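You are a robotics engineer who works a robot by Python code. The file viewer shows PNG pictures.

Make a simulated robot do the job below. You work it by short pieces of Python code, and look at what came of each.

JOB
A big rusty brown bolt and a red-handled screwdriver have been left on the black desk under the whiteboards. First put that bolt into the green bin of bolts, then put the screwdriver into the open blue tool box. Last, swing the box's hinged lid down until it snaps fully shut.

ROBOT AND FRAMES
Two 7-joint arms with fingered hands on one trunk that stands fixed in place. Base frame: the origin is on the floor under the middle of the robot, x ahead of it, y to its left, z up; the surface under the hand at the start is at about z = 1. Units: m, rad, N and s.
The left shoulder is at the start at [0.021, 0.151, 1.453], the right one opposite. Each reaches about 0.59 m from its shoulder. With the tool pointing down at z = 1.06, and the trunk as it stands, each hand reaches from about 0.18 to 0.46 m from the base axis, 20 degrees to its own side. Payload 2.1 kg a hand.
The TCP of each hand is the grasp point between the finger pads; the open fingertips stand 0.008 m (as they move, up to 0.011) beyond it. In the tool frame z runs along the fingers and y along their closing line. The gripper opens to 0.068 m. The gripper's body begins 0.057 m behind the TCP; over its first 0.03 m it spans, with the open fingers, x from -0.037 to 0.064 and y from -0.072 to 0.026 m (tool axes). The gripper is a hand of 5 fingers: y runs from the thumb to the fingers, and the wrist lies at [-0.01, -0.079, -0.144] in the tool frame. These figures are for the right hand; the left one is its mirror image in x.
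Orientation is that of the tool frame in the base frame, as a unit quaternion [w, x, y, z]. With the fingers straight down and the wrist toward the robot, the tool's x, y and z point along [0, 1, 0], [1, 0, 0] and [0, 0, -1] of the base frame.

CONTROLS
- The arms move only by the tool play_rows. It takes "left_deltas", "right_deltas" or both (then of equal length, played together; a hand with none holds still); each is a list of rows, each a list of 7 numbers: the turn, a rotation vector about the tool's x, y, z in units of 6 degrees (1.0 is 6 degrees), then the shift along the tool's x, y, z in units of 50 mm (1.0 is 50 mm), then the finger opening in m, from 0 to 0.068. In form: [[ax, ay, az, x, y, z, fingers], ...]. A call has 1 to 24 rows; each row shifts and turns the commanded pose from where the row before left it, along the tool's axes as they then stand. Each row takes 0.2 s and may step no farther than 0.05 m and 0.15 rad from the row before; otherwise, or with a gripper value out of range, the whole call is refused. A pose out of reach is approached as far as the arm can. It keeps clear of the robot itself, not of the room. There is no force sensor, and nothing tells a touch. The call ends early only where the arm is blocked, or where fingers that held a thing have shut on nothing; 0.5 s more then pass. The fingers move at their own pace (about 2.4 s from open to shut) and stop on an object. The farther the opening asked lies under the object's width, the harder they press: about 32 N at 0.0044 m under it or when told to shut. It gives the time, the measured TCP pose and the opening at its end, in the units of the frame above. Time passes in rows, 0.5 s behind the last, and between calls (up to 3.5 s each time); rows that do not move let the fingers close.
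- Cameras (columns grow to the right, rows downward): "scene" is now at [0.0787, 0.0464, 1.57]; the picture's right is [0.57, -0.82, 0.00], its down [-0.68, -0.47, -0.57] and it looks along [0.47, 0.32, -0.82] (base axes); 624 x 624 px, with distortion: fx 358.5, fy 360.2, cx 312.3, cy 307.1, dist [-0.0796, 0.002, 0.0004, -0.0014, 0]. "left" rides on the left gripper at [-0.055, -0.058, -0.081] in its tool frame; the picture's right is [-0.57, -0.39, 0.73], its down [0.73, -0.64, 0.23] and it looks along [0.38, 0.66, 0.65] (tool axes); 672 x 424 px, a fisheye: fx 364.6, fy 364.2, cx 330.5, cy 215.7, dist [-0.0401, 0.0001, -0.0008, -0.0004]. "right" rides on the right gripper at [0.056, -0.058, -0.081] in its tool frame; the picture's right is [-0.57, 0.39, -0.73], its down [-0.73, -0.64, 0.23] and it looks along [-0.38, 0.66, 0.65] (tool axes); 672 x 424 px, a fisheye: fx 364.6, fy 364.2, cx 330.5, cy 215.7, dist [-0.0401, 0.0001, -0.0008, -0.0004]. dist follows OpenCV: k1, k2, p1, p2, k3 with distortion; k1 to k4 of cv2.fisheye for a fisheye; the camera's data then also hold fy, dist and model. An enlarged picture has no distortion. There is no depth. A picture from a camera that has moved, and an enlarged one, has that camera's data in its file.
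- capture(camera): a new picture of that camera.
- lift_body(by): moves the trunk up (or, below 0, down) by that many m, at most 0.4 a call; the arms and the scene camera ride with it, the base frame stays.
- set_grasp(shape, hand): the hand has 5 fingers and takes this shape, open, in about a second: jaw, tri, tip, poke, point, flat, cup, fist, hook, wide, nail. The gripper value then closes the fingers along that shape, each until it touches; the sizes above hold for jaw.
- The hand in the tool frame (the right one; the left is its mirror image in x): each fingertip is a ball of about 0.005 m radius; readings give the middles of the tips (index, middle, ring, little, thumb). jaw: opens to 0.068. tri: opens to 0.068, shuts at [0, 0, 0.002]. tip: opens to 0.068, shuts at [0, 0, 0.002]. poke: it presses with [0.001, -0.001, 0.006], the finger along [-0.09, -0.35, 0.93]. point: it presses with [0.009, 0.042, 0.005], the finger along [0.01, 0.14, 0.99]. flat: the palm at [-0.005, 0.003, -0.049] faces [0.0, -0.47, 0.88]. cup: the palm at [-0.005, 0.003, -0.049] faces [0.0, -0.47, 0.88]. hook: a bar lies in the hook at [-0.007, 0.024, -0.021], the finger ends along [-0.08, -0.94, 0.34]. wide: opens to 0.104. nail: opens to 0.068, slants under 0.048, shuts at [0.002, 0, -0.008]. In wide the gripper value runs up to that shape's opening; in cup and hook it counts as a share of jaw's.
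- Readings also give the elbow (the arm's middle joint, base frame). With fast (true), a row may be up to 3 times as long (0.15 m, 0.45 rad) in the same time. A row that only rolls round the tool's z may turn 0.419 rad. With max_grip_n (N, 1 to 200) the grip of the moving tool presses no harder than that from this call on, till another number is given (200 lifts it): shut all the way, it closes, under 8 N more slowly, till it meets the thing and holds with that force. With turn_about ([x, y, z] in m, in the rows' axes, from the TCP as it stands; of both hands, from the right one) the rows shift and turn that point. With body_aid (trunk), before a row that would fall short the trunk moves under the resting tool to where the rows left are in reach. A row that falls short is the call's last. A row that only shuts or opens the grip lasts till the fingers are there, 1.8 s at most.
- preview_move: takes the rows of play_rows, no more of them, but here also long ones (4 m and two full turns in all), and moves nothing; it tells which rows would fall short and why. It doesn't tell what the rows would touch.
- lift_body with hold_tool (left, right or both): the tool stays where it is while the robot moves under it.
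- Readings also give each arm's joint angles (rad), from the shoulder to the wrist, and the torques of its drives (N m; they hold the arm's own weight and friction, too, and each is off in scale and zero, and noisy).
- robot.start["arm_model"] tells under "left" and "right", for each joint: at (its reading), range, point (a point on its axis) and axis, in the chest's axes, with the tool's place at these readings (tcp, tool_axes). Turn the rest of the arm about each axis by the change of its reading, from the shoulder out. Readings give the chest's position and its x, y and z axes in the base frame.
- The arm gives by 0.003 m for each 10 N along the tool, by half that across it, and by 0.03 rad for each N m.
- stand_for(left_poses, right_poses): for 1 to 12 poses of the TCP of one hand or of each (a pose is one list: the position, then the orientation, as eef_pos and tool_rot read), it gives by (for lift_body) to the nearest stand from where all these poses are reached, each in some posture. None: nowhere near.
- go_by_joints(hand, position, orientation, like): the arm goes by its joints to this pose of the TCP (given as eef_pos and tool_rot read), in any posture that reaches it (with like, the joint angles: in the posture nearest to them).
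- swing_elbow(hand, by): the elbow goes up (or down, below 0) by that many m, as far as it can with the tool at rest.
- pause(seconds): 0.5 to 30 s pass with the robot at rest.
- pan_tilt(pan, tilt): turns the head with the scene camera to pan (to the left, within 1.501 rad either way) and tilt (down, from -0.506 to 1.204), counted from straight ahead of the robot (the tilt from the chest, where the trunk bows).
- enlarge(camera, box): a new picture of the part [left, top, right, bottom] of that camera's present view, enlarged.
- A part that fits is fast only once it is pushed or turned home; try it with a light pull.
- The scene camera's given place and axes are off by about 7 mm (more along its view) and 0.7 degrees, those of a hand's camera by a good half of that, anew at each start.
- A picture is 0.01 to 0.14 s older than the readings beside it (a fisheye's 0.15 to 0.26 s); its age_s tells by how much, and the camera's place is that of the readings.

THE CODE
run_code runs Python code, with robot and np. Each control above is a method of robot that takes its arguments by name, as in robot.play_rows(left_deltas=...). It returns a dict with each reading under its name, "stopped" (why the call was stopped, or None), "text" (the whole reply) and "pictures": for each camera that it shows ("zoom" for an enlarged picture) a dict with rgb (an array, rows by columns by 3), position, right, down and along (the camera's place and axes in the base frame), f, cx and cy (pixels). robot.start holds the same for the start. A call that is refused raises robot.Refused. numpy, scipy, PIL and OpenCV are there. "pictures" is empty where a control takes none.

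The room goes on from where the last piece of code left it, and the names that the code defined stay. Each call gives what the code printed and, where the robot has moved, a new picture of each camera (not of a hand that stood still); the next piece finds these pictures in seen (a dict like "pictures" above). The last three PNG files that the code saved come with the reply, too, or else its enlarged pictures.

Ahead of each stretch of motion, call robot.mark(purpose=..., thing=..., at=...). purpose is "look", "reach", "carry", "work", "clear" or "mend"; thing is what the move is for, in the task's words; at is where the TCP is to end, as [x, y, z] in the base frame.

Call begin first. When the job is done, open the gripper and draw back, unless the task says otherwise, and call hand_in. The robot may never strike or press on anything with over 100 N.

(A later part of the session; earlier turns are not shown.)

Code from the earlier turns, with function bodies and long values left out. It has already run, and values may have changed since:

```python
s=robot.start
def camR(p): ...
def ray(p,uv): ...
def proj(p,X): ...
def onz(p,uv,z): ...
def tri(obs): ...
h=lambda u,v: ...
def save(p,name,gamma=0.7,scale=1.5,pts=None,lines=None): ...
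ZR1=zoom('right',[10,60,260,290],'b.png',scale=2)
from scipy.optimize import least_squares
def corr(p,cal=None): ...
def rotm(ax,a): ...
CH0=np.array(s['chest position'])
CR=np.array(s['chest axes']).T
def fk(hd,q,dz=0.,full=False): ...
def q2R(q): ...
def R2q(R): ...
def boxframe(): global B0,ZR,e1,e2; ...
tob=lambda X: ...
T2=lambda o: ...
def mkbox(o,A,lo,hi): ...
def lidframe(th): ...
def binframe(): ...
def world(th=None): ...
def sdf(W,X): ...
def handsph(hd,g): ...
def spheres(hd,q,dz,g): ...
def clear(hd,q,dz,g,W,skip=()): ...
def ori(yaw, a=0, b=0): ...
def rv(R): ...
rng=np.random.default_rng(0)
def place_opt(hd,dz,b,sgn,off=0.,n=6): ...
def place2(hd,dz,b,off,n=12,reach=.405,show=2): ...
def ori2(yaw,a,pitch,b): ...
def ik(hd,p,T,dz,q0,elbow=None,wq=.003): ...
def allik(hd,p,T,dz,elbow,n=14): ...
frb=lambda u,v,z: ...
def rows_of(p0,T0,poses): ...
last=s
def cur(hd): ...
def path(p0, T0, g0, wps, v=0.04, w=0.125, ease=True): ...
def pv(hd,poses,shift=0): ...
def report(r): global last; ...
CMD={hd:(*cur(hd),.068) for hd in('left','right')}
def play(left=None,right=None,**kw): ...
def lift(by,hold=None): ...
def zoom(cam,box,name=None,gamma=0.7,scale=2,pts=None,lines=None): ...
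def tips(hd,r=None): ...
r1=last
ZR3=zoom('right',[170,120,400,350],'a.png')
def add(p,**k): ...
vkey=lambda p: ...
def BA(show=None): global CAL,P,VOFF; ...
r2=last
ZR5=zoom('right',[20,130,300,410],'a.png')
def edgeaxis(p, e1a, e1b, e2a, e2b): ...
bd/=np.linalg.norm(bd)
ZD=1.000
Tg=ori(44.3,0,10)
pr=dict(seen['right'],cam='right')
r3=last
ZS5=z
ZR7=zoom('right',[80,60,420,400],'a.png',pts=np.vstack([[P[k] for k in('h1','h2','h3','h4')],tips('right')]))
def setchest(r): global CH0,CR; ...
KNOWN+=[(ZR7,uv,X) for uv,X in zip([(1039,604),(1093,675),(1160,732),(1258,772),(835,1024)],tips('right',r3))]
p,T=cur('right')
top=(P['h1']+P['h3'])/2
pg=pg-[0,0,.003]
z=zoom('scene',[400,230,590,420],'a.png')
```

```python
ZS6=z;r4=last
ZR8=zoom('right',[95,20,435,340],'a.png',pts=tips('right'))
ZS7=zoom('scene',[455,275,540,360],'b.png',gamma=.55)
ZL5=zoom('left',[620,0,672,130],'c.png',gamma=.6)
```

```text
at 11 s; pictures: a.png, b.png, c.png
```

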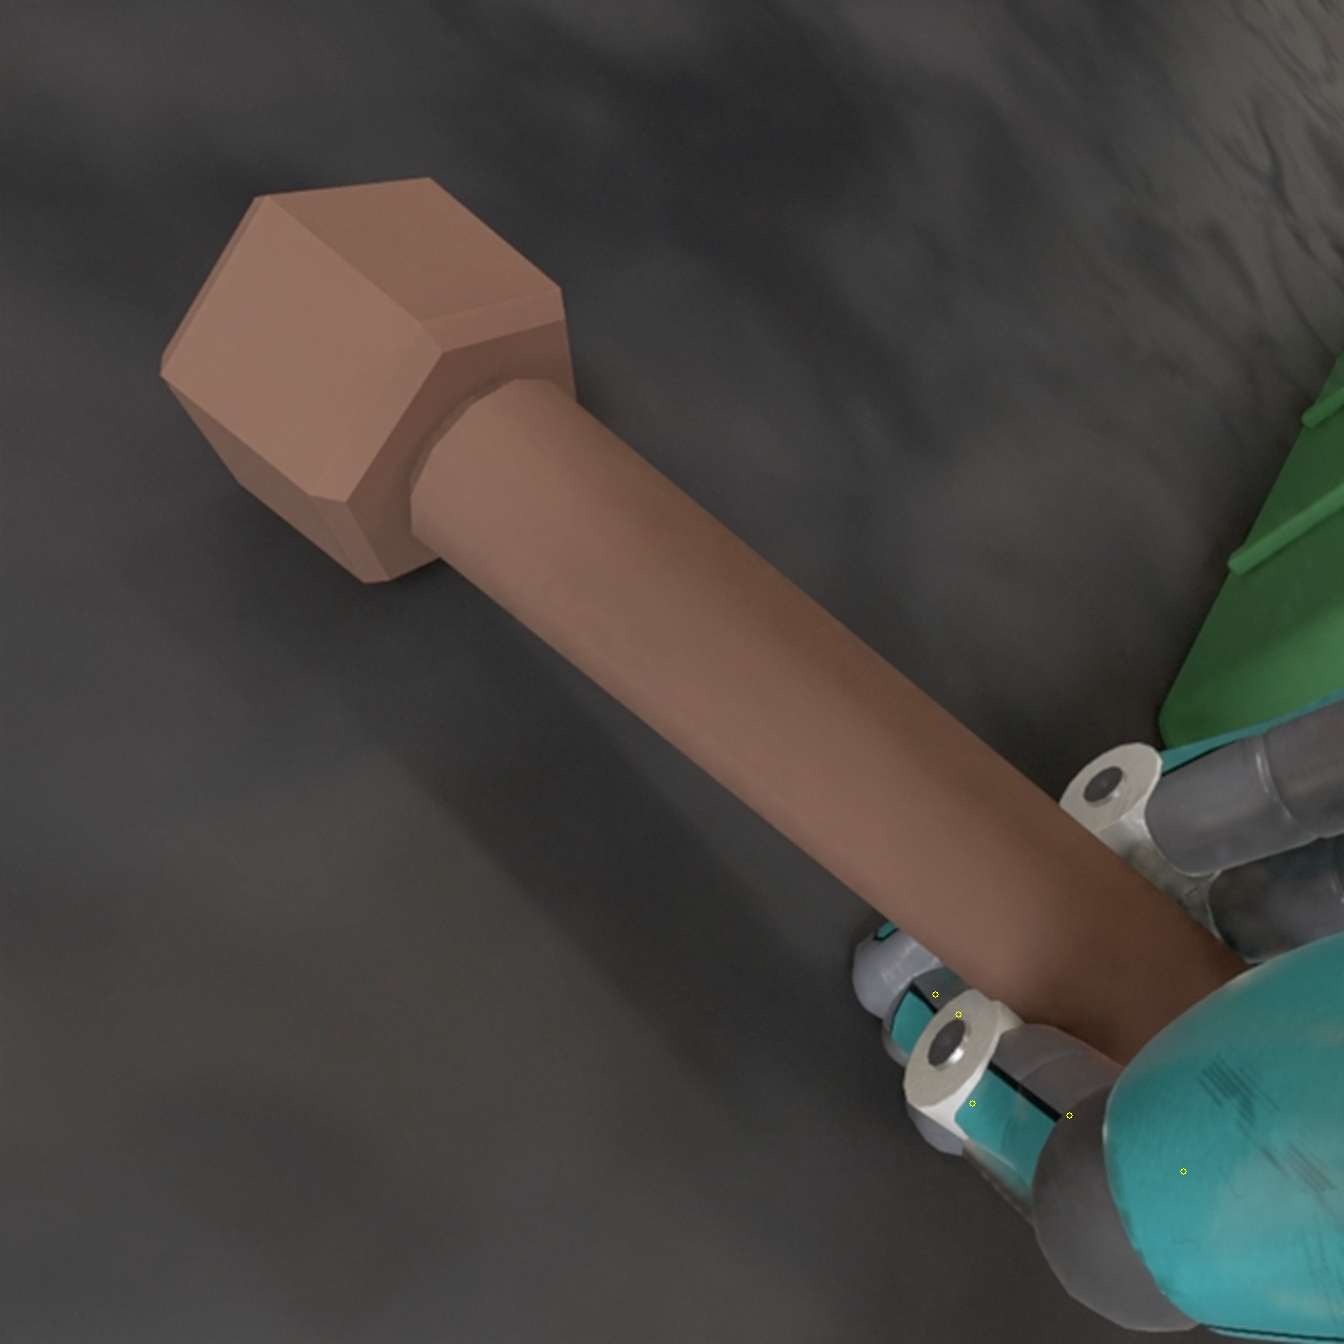

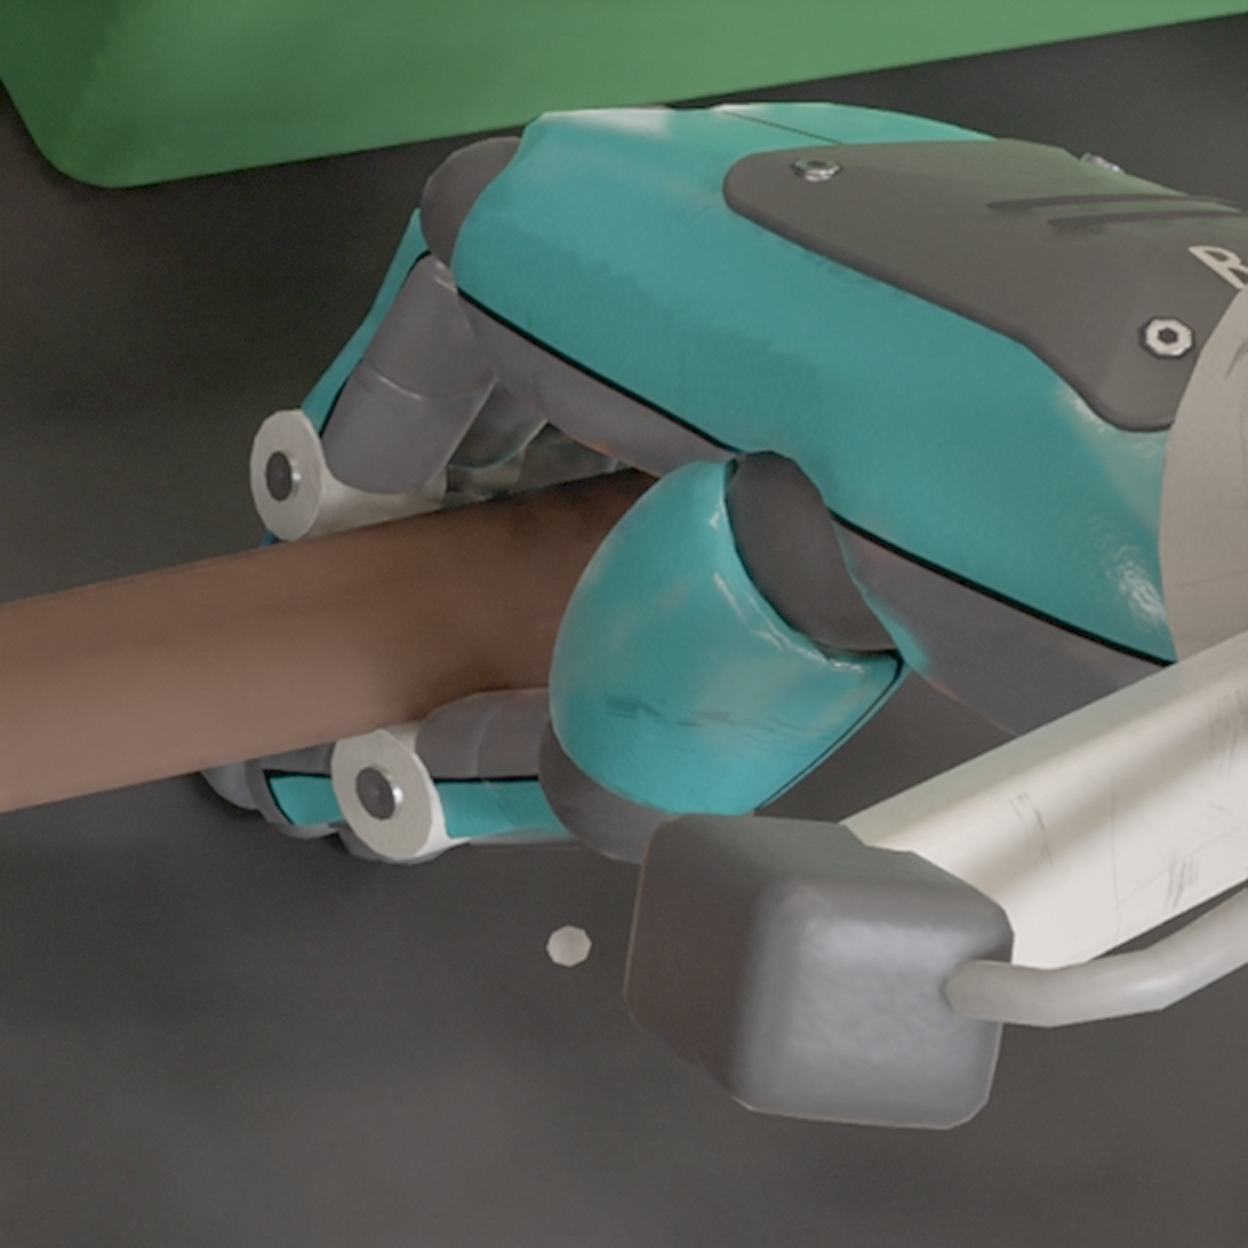

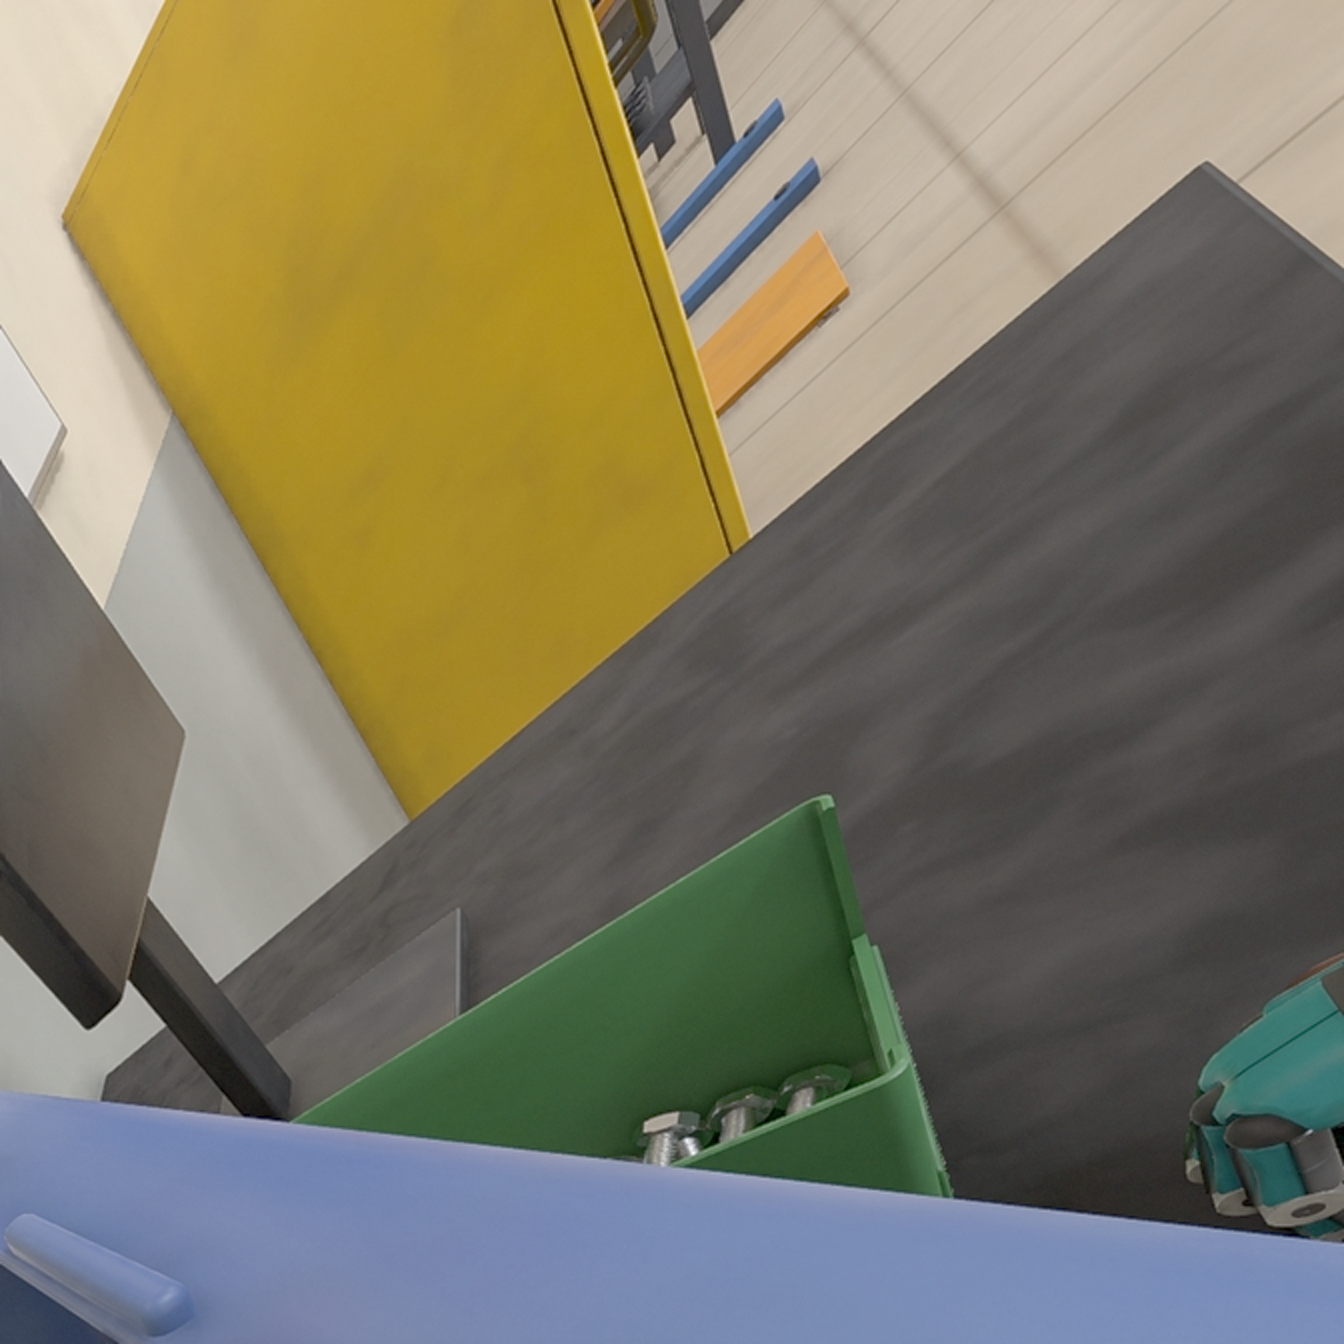

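```python
def cyl(p,edges,rad,d0,X0,ts):
    o,n,n1,n2=edgeaxis(p,*edges)
    return np.array([np.linalg.solve(np.array([n1,n2,d0]),[n1@o+rad,n2@o-rad,d0@X0+t]) for t in ts])
p,T=cur('right')
for nm,zz,ed in(('before',ZR7,[(565,321),(1153,888),(423,441),(1022,972)]),('now',ZR8,[(577,402),(1245,961),(442,560),(960,977)])):
    X=cyl(zz,ed,.008,bd,pg,[.064,0,-.07]);print(nm,X,(X-p)@T,sep='\n')
for a,b in[((88,598),(270,197)),((90,651),(161,374)),((145,581),(424,323)),((167,637),(313,497)),((108,729),(237,481)),((178,713),(365,582))]:
    print(tri([(corr(ZS6),h(*a)),(corr(ZR8),h(*b))]))
```

```text
before
[[ 0.3222  0.061   1.0054]
 [ 0.3667  0.015   1.0048]
 [ 0.4154 -0.0353  1.0042]]
[[ 0.0626 -0.0001  0.0153]
 [-0.0005 -0.0006  0.0047]
 [-0.0695 -0.0012 -0.0069]]
now
[[ 0.3259  0.0647  1.0177]
 [ 0.3692  0.0175  1.0293]
 [ 0.4165 -0.0342  1.042 ]]
[[ 0.0648  0.0051  0.0032]
 [ 0.0038  0.0029 -0.0194]
 [-0.0629  0.0004 -0.0441]]
(array([0.3167, 0.0754, 1.028 ]), [0.0045, 0.0045])
(array([0.3126, 0.0696, 1.0176]), [0.0062, 0.0062])
(array([0.3258, 0.0689, 1.0277]), [0.0044, 0.0044])
(array([0.3207, 0.0594, 1.0208]), [0.0061, 0.0061])
(array([0.3134, 0.0643, 1.0064]), [0.0002, 0.0002])
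(array([0.3211, 0.055 , 1.01  ]), [0.0001, 0.0001])
at 11 s; pictures: none, as the robot has not moved
```

```python
BH=np.array([.064,.0015,-.002]);BT=np.array([-.064,-.002,-.049])
def boltpts(): return np.linspace(BT+(BH-BT)*.03,BH,10),np.array([.0085]*9+[.015])
W0=world()
def handsph(hd,g):
    y=g/2+.005
    S=[[.004,y,.002,.0055],[-.007,y,.003,.0055],[-.018,y,0,.0055],[-.028,y,-.01,.0055],[0,-y,.001,.006],
       [.005,y*.5+.02,-.025,.009],[-.012,y*.5+.02,-.025,.009],[-.03,y*.5+.018,-.03,.009],[0,-y*.6-.014,-.022,.008],[0,-y*.3-.018,-.048,.015],
       [.004,.018,-.05,.012],[-.026,.018,-.05,.012],[-.01,-.003,-.065,.024],[-.01,-.03,-.083,.026],[-.01,-.056,-.113,.032],[-.01,-.079,-.144,.04],[.061,-.067,-.09,.016],[.03,-.06,-.1,.017]]
    S=np.array(S)
    if hd=='left':S[:,0]*=-1
    return S
def place3(dz,pmax=22,n=8,reach=.408):
    o,A,Lb,w,zt=binframe();sh=fk('right',np.zeros(7),dz)[2][1]+[.003,.002,0];Bt,rb=boltpts();S=handsph('right',.034)
    def geo(x):
        p=x[:3];T=ori2(*(x[3:]*100),20)
        X=p+S[:,:3]@T.T;wr=X[15];X=np.vstack([X,np.linspace(wr,sh,9)[1:5]]);r=np.concatenate([S[:,3],[.04]*4])
        return p,T,X,r,wr,p+Bt@T.T
    def f(x):
        p,T,X,r,wr,Bp=geo(x);d=(sdf(W0,X)-r[:,None]).min(1);lb=(Bp-o)@A
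        return np.concatenate([30*np.maximum(.011-d,0),30*np.maximum(ZD+.038+rb-lb[:,2],0),30*np.maximum(.018+rb-lb[:,0],0),30*np.maximum(np.abs(lb[:,1])+rb+.013-w,0),[30*max(0,np.linalg.norm(wr-sh)-reach),10*max(0,x[5]-pmax/100),10*max(0,-.12-x[5]),10*max(0,x[4]-.3)],[Bp[5,2]-ZD-.04,.02*x[5]]])
    out=[]
    for k in range(n):
        x0=np.concatenate([o+A@[.08,0,1.1],[rng.uniform(-.3,.2),rng.uniform(0,.3),rng.uniform(-.1,.2)]])
        r=least_squares(f,x0,max_nfev=200,x_scale=[.1,.1,.1,1,1,1]);out.append((r.cost,r.x))
    out.sort(key=lambda t:t[0]);c,x=out[0];p,T,X,r,wr,Bp=geo(x)
    print(pmax,'cost %.4f'%c,'p',p.round(4),'yaw,a,pitch',(x[3:]*100).round(1),'ends(bin)',((Bp[[0,-1]]-o)@A).round(3).tolist(),'wrist',wr.round(3));return x
print(binframe())
for pm in(0,10,15,22):place3(-.211,pm)
```

```text
(array([0.4689, 0.0041, 0.    ]), array([[ 0.7121, -0.7021,  0.    ],
       [ 0.7021,  0.7121,  0.    ],
       [ 0.    ,  0.    ,  1.    ]]), np.float64(0.23088960516686657), np.float64(0.07267042981168864), np.float64(1.1252648621892019))
0 cost 0.0023 p [0.5329 0.0594 1.086 ] yaw,a,pitch [ 2.5 26.3  0. ] ends(bin) [[0.026, -0.051, 1.107], [0.117, 0.045, 1.108]] wrist [ 0.406 -0.005  1.169]
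10 cost 0.0021 p [0.5307 0.0621 1.0823] yaw,a,pitch [ 3.5 24.3 10. ] ends(bin) [[0.026, -0.051, 1.091], [0.114, 0.045, 1.115]] wrist [ 0.409 -0.018  1.158]
15 cost 0.0019 p [0.5288 0.0627 1.08  ] yaw,a,pitch [ 4.8 24.1 15. ] ends(bin) [[0.026, -0.051, 1.082], [0.11, 0.045, 1.117]] wrist [ 0.41  -0.027  1.15 ]
22 cost 0.0017 p [0.5257 0.0651 1.0771] yaw,a,pitch [ 4.9 23.3 22. ] ends(bin) [[0.026, -0.047, 1.07], [0.107, 0.045, 1.12]] wrist [ 0.409 -0.033  1.138]
at 11 s; pictures: none, as the robot has not moved
```

```python
for pm in(10,22,28): x=place3(-.211,pm,reach=.417)
x=place3(-.211,24,reach=.417)
pp=x[:3];Tp=ori2(*(x[3:]*100),20)
def chk(hd,poses,obj=None,W=None,skip=()):
    W={k:v for k,v in (W or W0).items() if k not in skip};ks=list(W)
    for p,T,g in poses:
        S=handsph(hd,g);d=sdf(W,p+S[:,:3]@T.T)-S[:,3:];i,j=np.unravel_index(d.argmin(),d.shape);msg=f'{np.round(p,3)} hand {d.min():.3f} {i} {ks[j]}'
        if obj: d=sdf(W,p+obj[0]@T.T)-obj[1][:,None];i,j=np.unravel_index(d.argmin(),d.shape);msg+=f'  obj {d.min():.3f} {i} {ks[j]}'
        print(msg)
S=handsph('right',.034);d=sdf(W0,pp+S[:,:3]@Tp.T)-S[:,3:];print([(i,list(W0)[k],round(d[i,k],3)) for i,k in enumerate(d.argmin(1))])
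```

```text
10 cost 0.0012 p [0.5278 0.0631 1.0664] yaw,a,pitch [ 2.6 16.2 10. ] ends(bin) [[0.026, -0.05, 1.076], [0.116, 0.045, 1.1]] wrist [ 0.419 -0.018  1.159]
22 cost 0.0009 p [0.523  0.0689 1.0607] yaw,a,pitch [ 1.3 13.3 22. ] ends(bin) [[0.026, -0.042, 1.055], [0.113, 0.045, 1.105]] wrist [ 0.418 -0.029  1.141]
28 cost 0.0008 p [0.5205 0.0718 1.0588] yaw,a,pitch [-0.1 11.4 26.5] ends(bin) [[0.026, -0.037, 1.047], [0.112, 0.045, 1.106]] wrist [ 0.417 -0.031  1.134]
24 cost 0.0009 p [0.5219 0.0701 1.0598] yaw,a,pitch [ 0.8 12.6 24. ] ends(bin) [[0.026, -0.04, 1.051], [0.112, 0.045, 1.105]] wrist [ 0.418 -0.03   1.138]
[(0, 'pile', np.float64(0.028)), (1, 'pile', np.float64(0.02)), (2, 'pile', np.float64(0.014)), (3, 'pile', np.float64(0.014)), (4, 'pile', np.float64(0.017)), (5, 'binR', np.float64(0.042)), (6, 'binR', np.float64(0.032)), (7, 'binR', np.float64(0.021)), (8, 'pile', np.float64(0.03)), (9, 'binF', np.float64(0.026)), (10, 'binR', np.float64(0.039)), (11, 'binR', np.float64(0.022)), (12, 'binF', np.float64(0.022)), (13, 'binF', np.float64(0.014)), (14, 'binFL', np.float64(0.028)), (15, 'binFL', np.float64(0.038)), (16, 'binL', np.float64(0.011)), (17, 'binFL', np.float64(0.011))]
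at 11 s; pictures: none, as the robot has not moved
```

```python
p1=pg+[.002,-.002,.04];T1=ori2(42,0,0,20)
R1=path(*CMD['right'],[(p1,T1,0.)],v=.014,w=.07)
R2=path(p1,T1,0.,[(np.array([.395,-.002,1.118]),ori2(30,6,2,20),0.),(np.array([.475,.03,1.14]),ori2(10,13,7,20),0.),(np.array([.519,.063,1.115]),ori2(1,13,17,20),0.)],v=.025,w=.08)
R3=path(*R2[-1],[(pp,Tp,0.)],v=.015,w=.06)
chk('right',R1+R2+R3,boltpts());print(len(R1+R2+R3),pv('right',R1+R2+R3))
robot.mark(purpose='carry',thing='big rusty brown bolt into the green bin of bolts',at=[float(x) for x in pp])
r=play(right=R1);print(last['right_fingertips'])
ZR9=zoom('right',[95,20,435,340],'a.png')
```

```text
[0.367 0.014 1.016] hand 0.006 1 desk  obj 0.016 9 desk
[0.368 0.014 1.029] hand 0.019 1 desk  obj 0.032 9 desk
[0.368 0.013 1.042] hand 0.031 2 desk  obj 0.049 9 desk
[0.368 0.013 1.049] hand 0.032 5 binL  obj 0.055 5 binL
[0.371 0.01  1.06 ] hand 0.033 5 binFL  obj 0.056 6 binL
[0.376 0.004 1.082] hand 0.034 5 binFL  obj 0.054 6 binL
[ 0.384 -0.     1.103] hand 0.035 5 binFL  obj 0.049 7 binL
[ 0.394 -0.002  1.117] hand 0.039 5 binFL  obj 0.040 9 binL
[ 0.406 -0.     1.124] hand 0.038 0 binFL  obj 0.030 9 binL
[0.42  0.004 1.13 ] hand 0.031 0 binFL  obj 0.022 9 binL
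[0.436 0.01  1.135] hand 0.029 0 binFL  obj 0.023 9 binL
[0.453 0.018 1.138] hand 0.032 4 binFL  obj 0.026 9 binL
[0.47  0.027 1.14 ] hand 0.038 7 binFR  obj 0.030 9 binL
[0.486 0.036 1.138] hand 0.036 7 binFR  obj 0.024 0 binFR
[0.5   0.047 1.131] hand 0.032 7 binR  obj 0.012 0 binFR
[0.513 0.057 1.121] hand 0.026 7 binR  obj 0.010 0 binFR
[0.519 0.063 1.115] hand 0.025 11 binR  obj 0.014 0 binFR
[0.519 0.064 1.108] hand 0.022 11 binR  obj 0.015 0 binFR
[0.52  0.066 1.094] hand 0.021 11 binR  obj 0.012 9 binL
[0.521 0.067 1.08 ] hand 0.021 11 binR  obj 0.010 9 binL
[0.522 0.069 1.067] hand 0.015 17 binFL  obj 0.010 9 binL
[0.522 0.07  1.06 ] hand 0.011 2 pile  obj 0.010 9 binL
22 every row is in reach
t 12.7 stopped None dz -0.211
  left [0.2875, 0.328, 1.3459] g 0.0674 q [0.503, 1.815, 0.37, 1.731, 1.756, -1.372, 0.246] el [0.0208, 0.3606, 1.3096] tq [1.64, 4.23, 2.1, -0.65, -0.1, 0.27, 0.01] (0.052, 4, 'latchn')
  right [0.3681, 0.0133, 1.0485] g 0.0 q [1.25, 0.546, -1.337, 1.606, -1.752, 0.906, -2.784] el [0.2193, -0.2437, 1.1814] tq [6.24, -0.03, 3.2, 0.75, 0.09, -0.48, 0.05] (0.036, 5, 'binL')
  err right [-0.0004  0.0005 -0.0005] [-0.1   0.2   0.11]
[[0.0046, 0.0024, 0.0021], [-0.0057, -0.0072, -0.0038], [-0.0167, -0.0005, -0.0027], [-0.0282, 0.0052, -0.0092], [-0.0008, 0.0056, -0.0052]]
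at 13 s; pictures: scene, right, a.png
```

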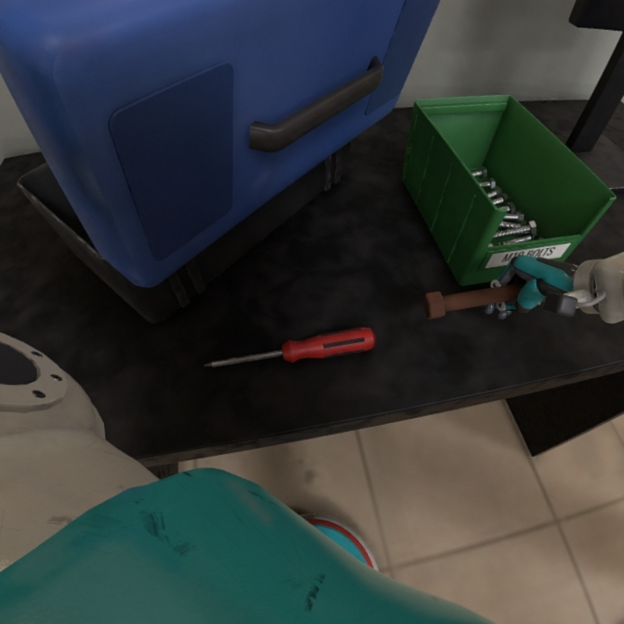

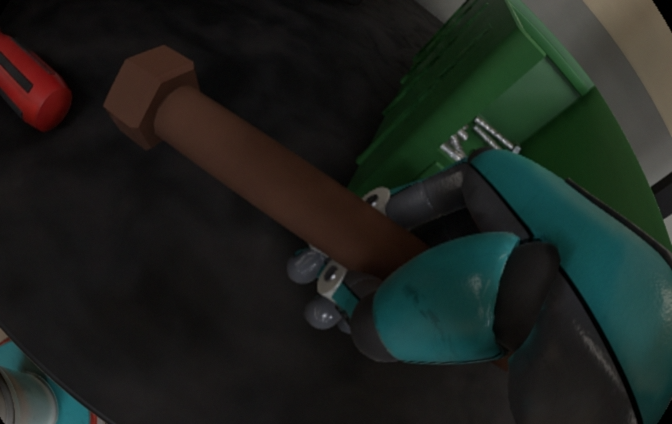

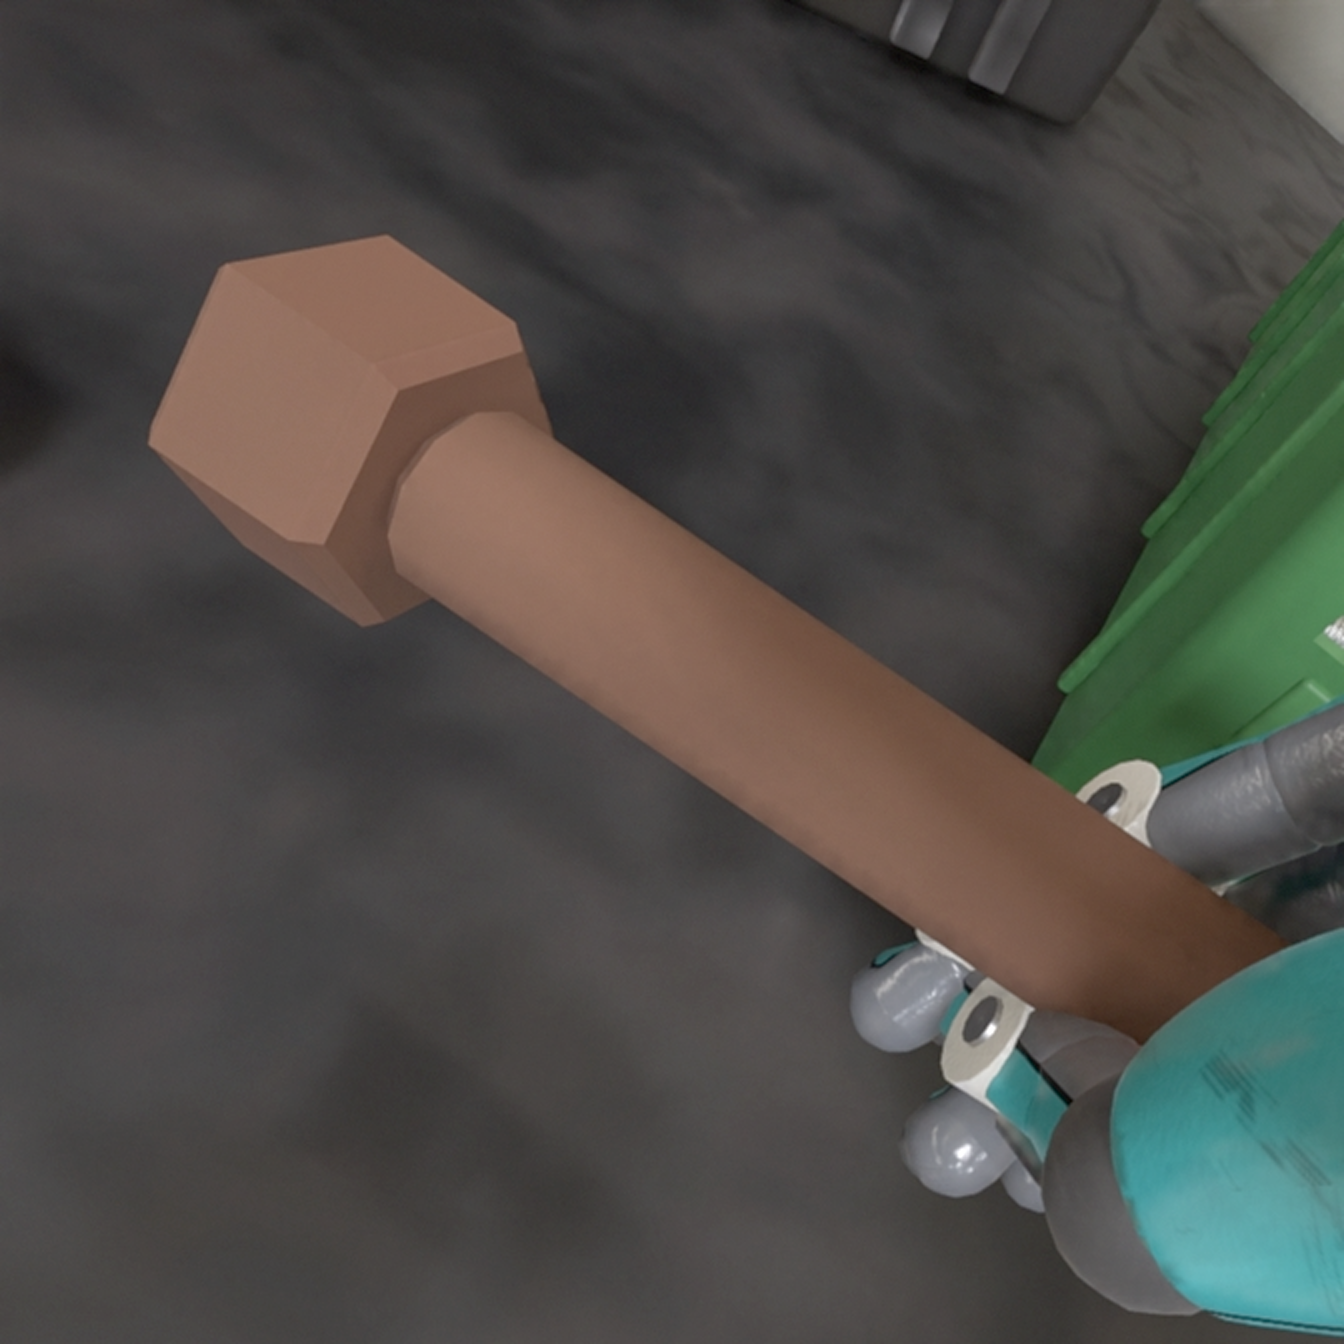

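```python
p,T=cur('right')
X=cyl(ZR9,[(555,439),(1284,941),(430,597),(970,967)],.0075,T[:,0],p,[.064,0,-.064]);print(X,(X-p)@T,sep='\n')
d=(X[0]-X[2]);d/=np.linalg.norm(d);print(d,d@T)
z=zoom('right',[95,20,435,340]);print(np.abs(z['rgb'].astype(float)-ZR9['rgb']).mean())
ZS8=zoom('scene',[415,200,624,409],'a.png',lines=[(X[0],X[2])])
```

```text
[[ 0.3283  0.0605  1.0661]
 [ 0.3746  0.0059  1.0756]
 [ 0.421  -0.0487  1.0851]]
[[ 0.064   0.002   0.0047]
 [-0.     -0.0002 -0.0288]
 [-0.064  -0.0025 -0.0623]]
[-0.6417  0.7555 -0.1316] [0.8856 0.0311 0.4634]
3.7210330746882088
at 13 s; pictures: a.png
```

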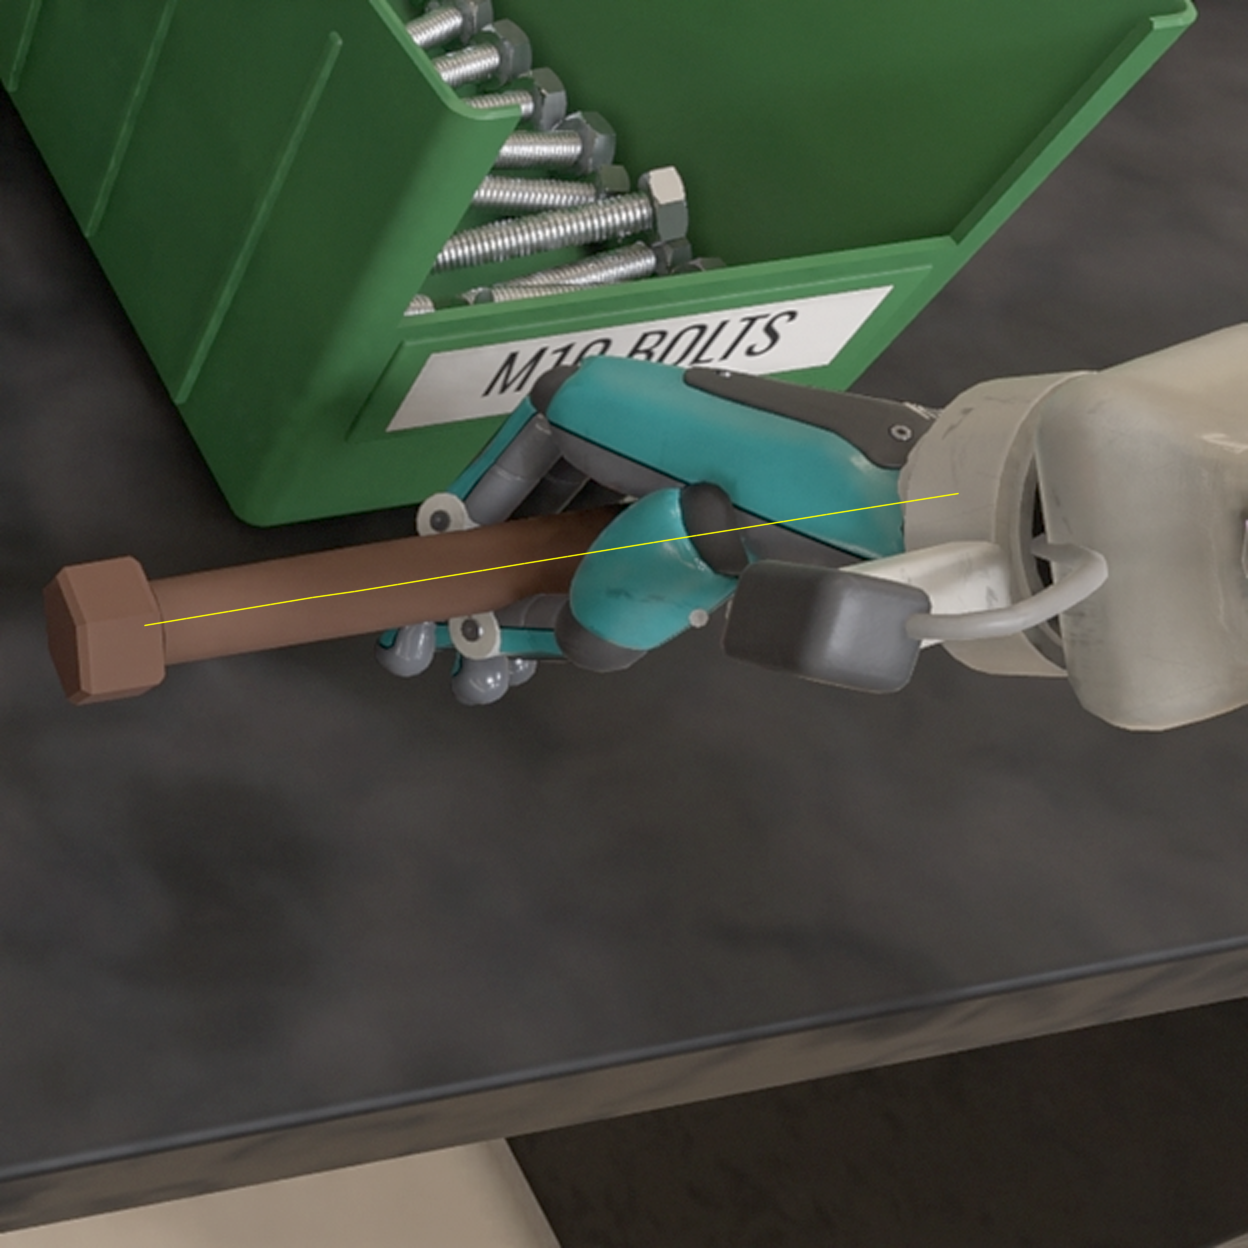

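```python
BH=np.array([.069,.002,.007]);BT=BH-.138*np.array([.8856,.0311,.4634])
x=place3(-.211,22,reach=.417);x=place3(-.211,27,reach=.417)
pp=x[:3];Tp=ori2(*(x[3:]*100),20);yw,aa,pt=x[3:]*100
R2=path(*CMD['right'],[(np.array([.393,-.004,1.118]),ori2(30,5,9,20),0.),(np.array([.475,.028,1.145]),ori2(8,13,13,20),0.),(pp+[-.001,-.005,.058],ori2(yw,aa,pt-6,20),0.)],v=.025,w=.08)
R3=path(*R2[-1],[(pp,Tp,0.)],v=.015,w=.06)
chk('right',R2+R3,boltpts());print(len(R2+R3),pv('right',R2+R3))
```

```text
22 cost 0.0012 p [0.5275 0.067  1.0621] yaw,a,pitch [-0.7 14.3 22. ] ends(bin) [[0.026, -0.04, 1.068], [0.124, 0.045, 1.103]] wrist [ 0.417 -0.027  1.141]
27 cost 0.0011 p [0.5253 0.0699 1.0603] yaw,a,pitch [-1.7 12.9 27. ] ends(bin) [[0.026, -0.036, 1.06], [0.123, 0.045, 1.106]] wrist [ 0.416 -0.03   1.133]
[0.37  0.009 1.061] hand 0.034 5 binFL  obj 0.056 5 binL
[0.376 0.002 1.083] hand 0.036 5 binFL  obj 0.056 6 binL
[ 0.383 -0.002  1.103] hand 0.038 5 binFL  obj 0.051 7 binL
[ 0.392 -0.004  1.117] hand 0.042 5 binFL  obj 0.043 9 binL
[ 0.404 -0.003  1.126] hand 0.041 0 binFL  obj 0.034 9 binL
[0.417 0.001 1.133] hand 0.034 0 binFL  obj 0.028 9 binL
[0.431 0.007 1.138] hand 0.032 0 binFL  obj 0.028 9 binL
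[0.447 0.014 1.142] hand 0.034 4 binFL  obj 0.031 9 binL
[0.464 0.022 1.144] hand 0.038 7 binFR  obj 0.035 9 binL
[0.481 0.032 1.144] hand 0.034 7 binFR  obj 0.037 9 binL
[0.499 0.044 1.136] hand 0.031 7 binR  obj 0.024 0 binFR
[0.516 0.058 1.125] hand 0.025 7 binR  obj 0.016 0 binFR
[0.524 0.065 1.118] hand 0.023 11 binR  obj 0.020 0 binFR
[0.524 0.065 1.111] hand 0.020 11 binR  obj 0.021 0 binFR
[0.525 0.067 1.097] hand 0.019 11 binR  obj 0.013 9 binL
[0.525 0.068 1.082] hand 0.019 11 binR  obj 0.010 9 binL
[0.525 0.069 1.068] hand 0.015 17 binFL  obj 0.010 9 binL
[0.525 0.07  1.06 ] hand 0.010 3 pile  obj 0.010 9 binL
18 every row is in reach
at 13 s; pictures: scene
```

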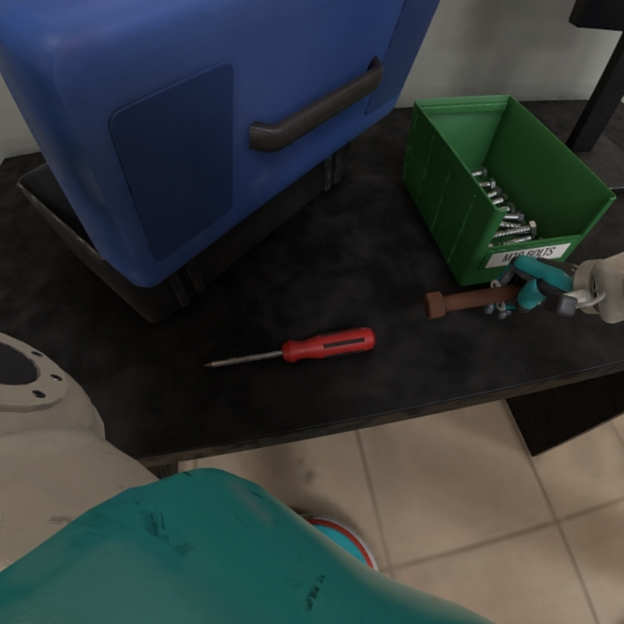

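```python
robot.mark(purpose='carry',thing='big rusty brown bolt into the green bin of bolts',at=[float(x) for x in pp])
r=play(right=R2);print(last['right_fingertips'])
p,T=cur('right')
ZS9=zoom('scene',[400,50,624,290],'a.png',lines=[(p+T@BH,p+T@BT)])
ZR10=zoom('right',[95,20,435,340],'b.png',lines=[(p+T@BH,p+T@BT)])
ZL6=zoom('left',[560,0,672,110],'c.png',lines=[(p+T@BH,p+T@BT)])
```

```text
t 16.5 stopped None dz -0.21
  left [0.2876, 0.328, 1.346] g 0.0674 q [0.504, 1.815, 0.37, 1.737, 1.756, -1.374, 0.25] el [0.0216, 0.3592, 1.3082] tq [1.73, 4.47, 2.02, -0.61, -0.12, 0.26, 0.0] (0.051, 4, 'latchn')
  right [0.5242, 0.0651, 1.1172] g 0.0 q [1.351, 0.082, -1.215, 0.873, -2.311, 0.586, -1.957] el [0.242, -0.1444, 1.1961] tq [7.72, 0.17, 2.48, 1.36, -0.09, -0.52, 0.1] (0.025, 7, 'binR')
  err right [-0.0001  0.0002 -0.0011] [-0.06 -0.12  0.01]
[[0.004, 0.0008, 0.0009], [-0.0071, -0.0066, -0.0014], [-0.0168, -0.0024, -0.0027], [-0.0282, 0.0044, -0.009], [-0.0002, 0.007, -0.0042]]
at 17 s; pictures: scene, right, a.png, b.png, c.png
```

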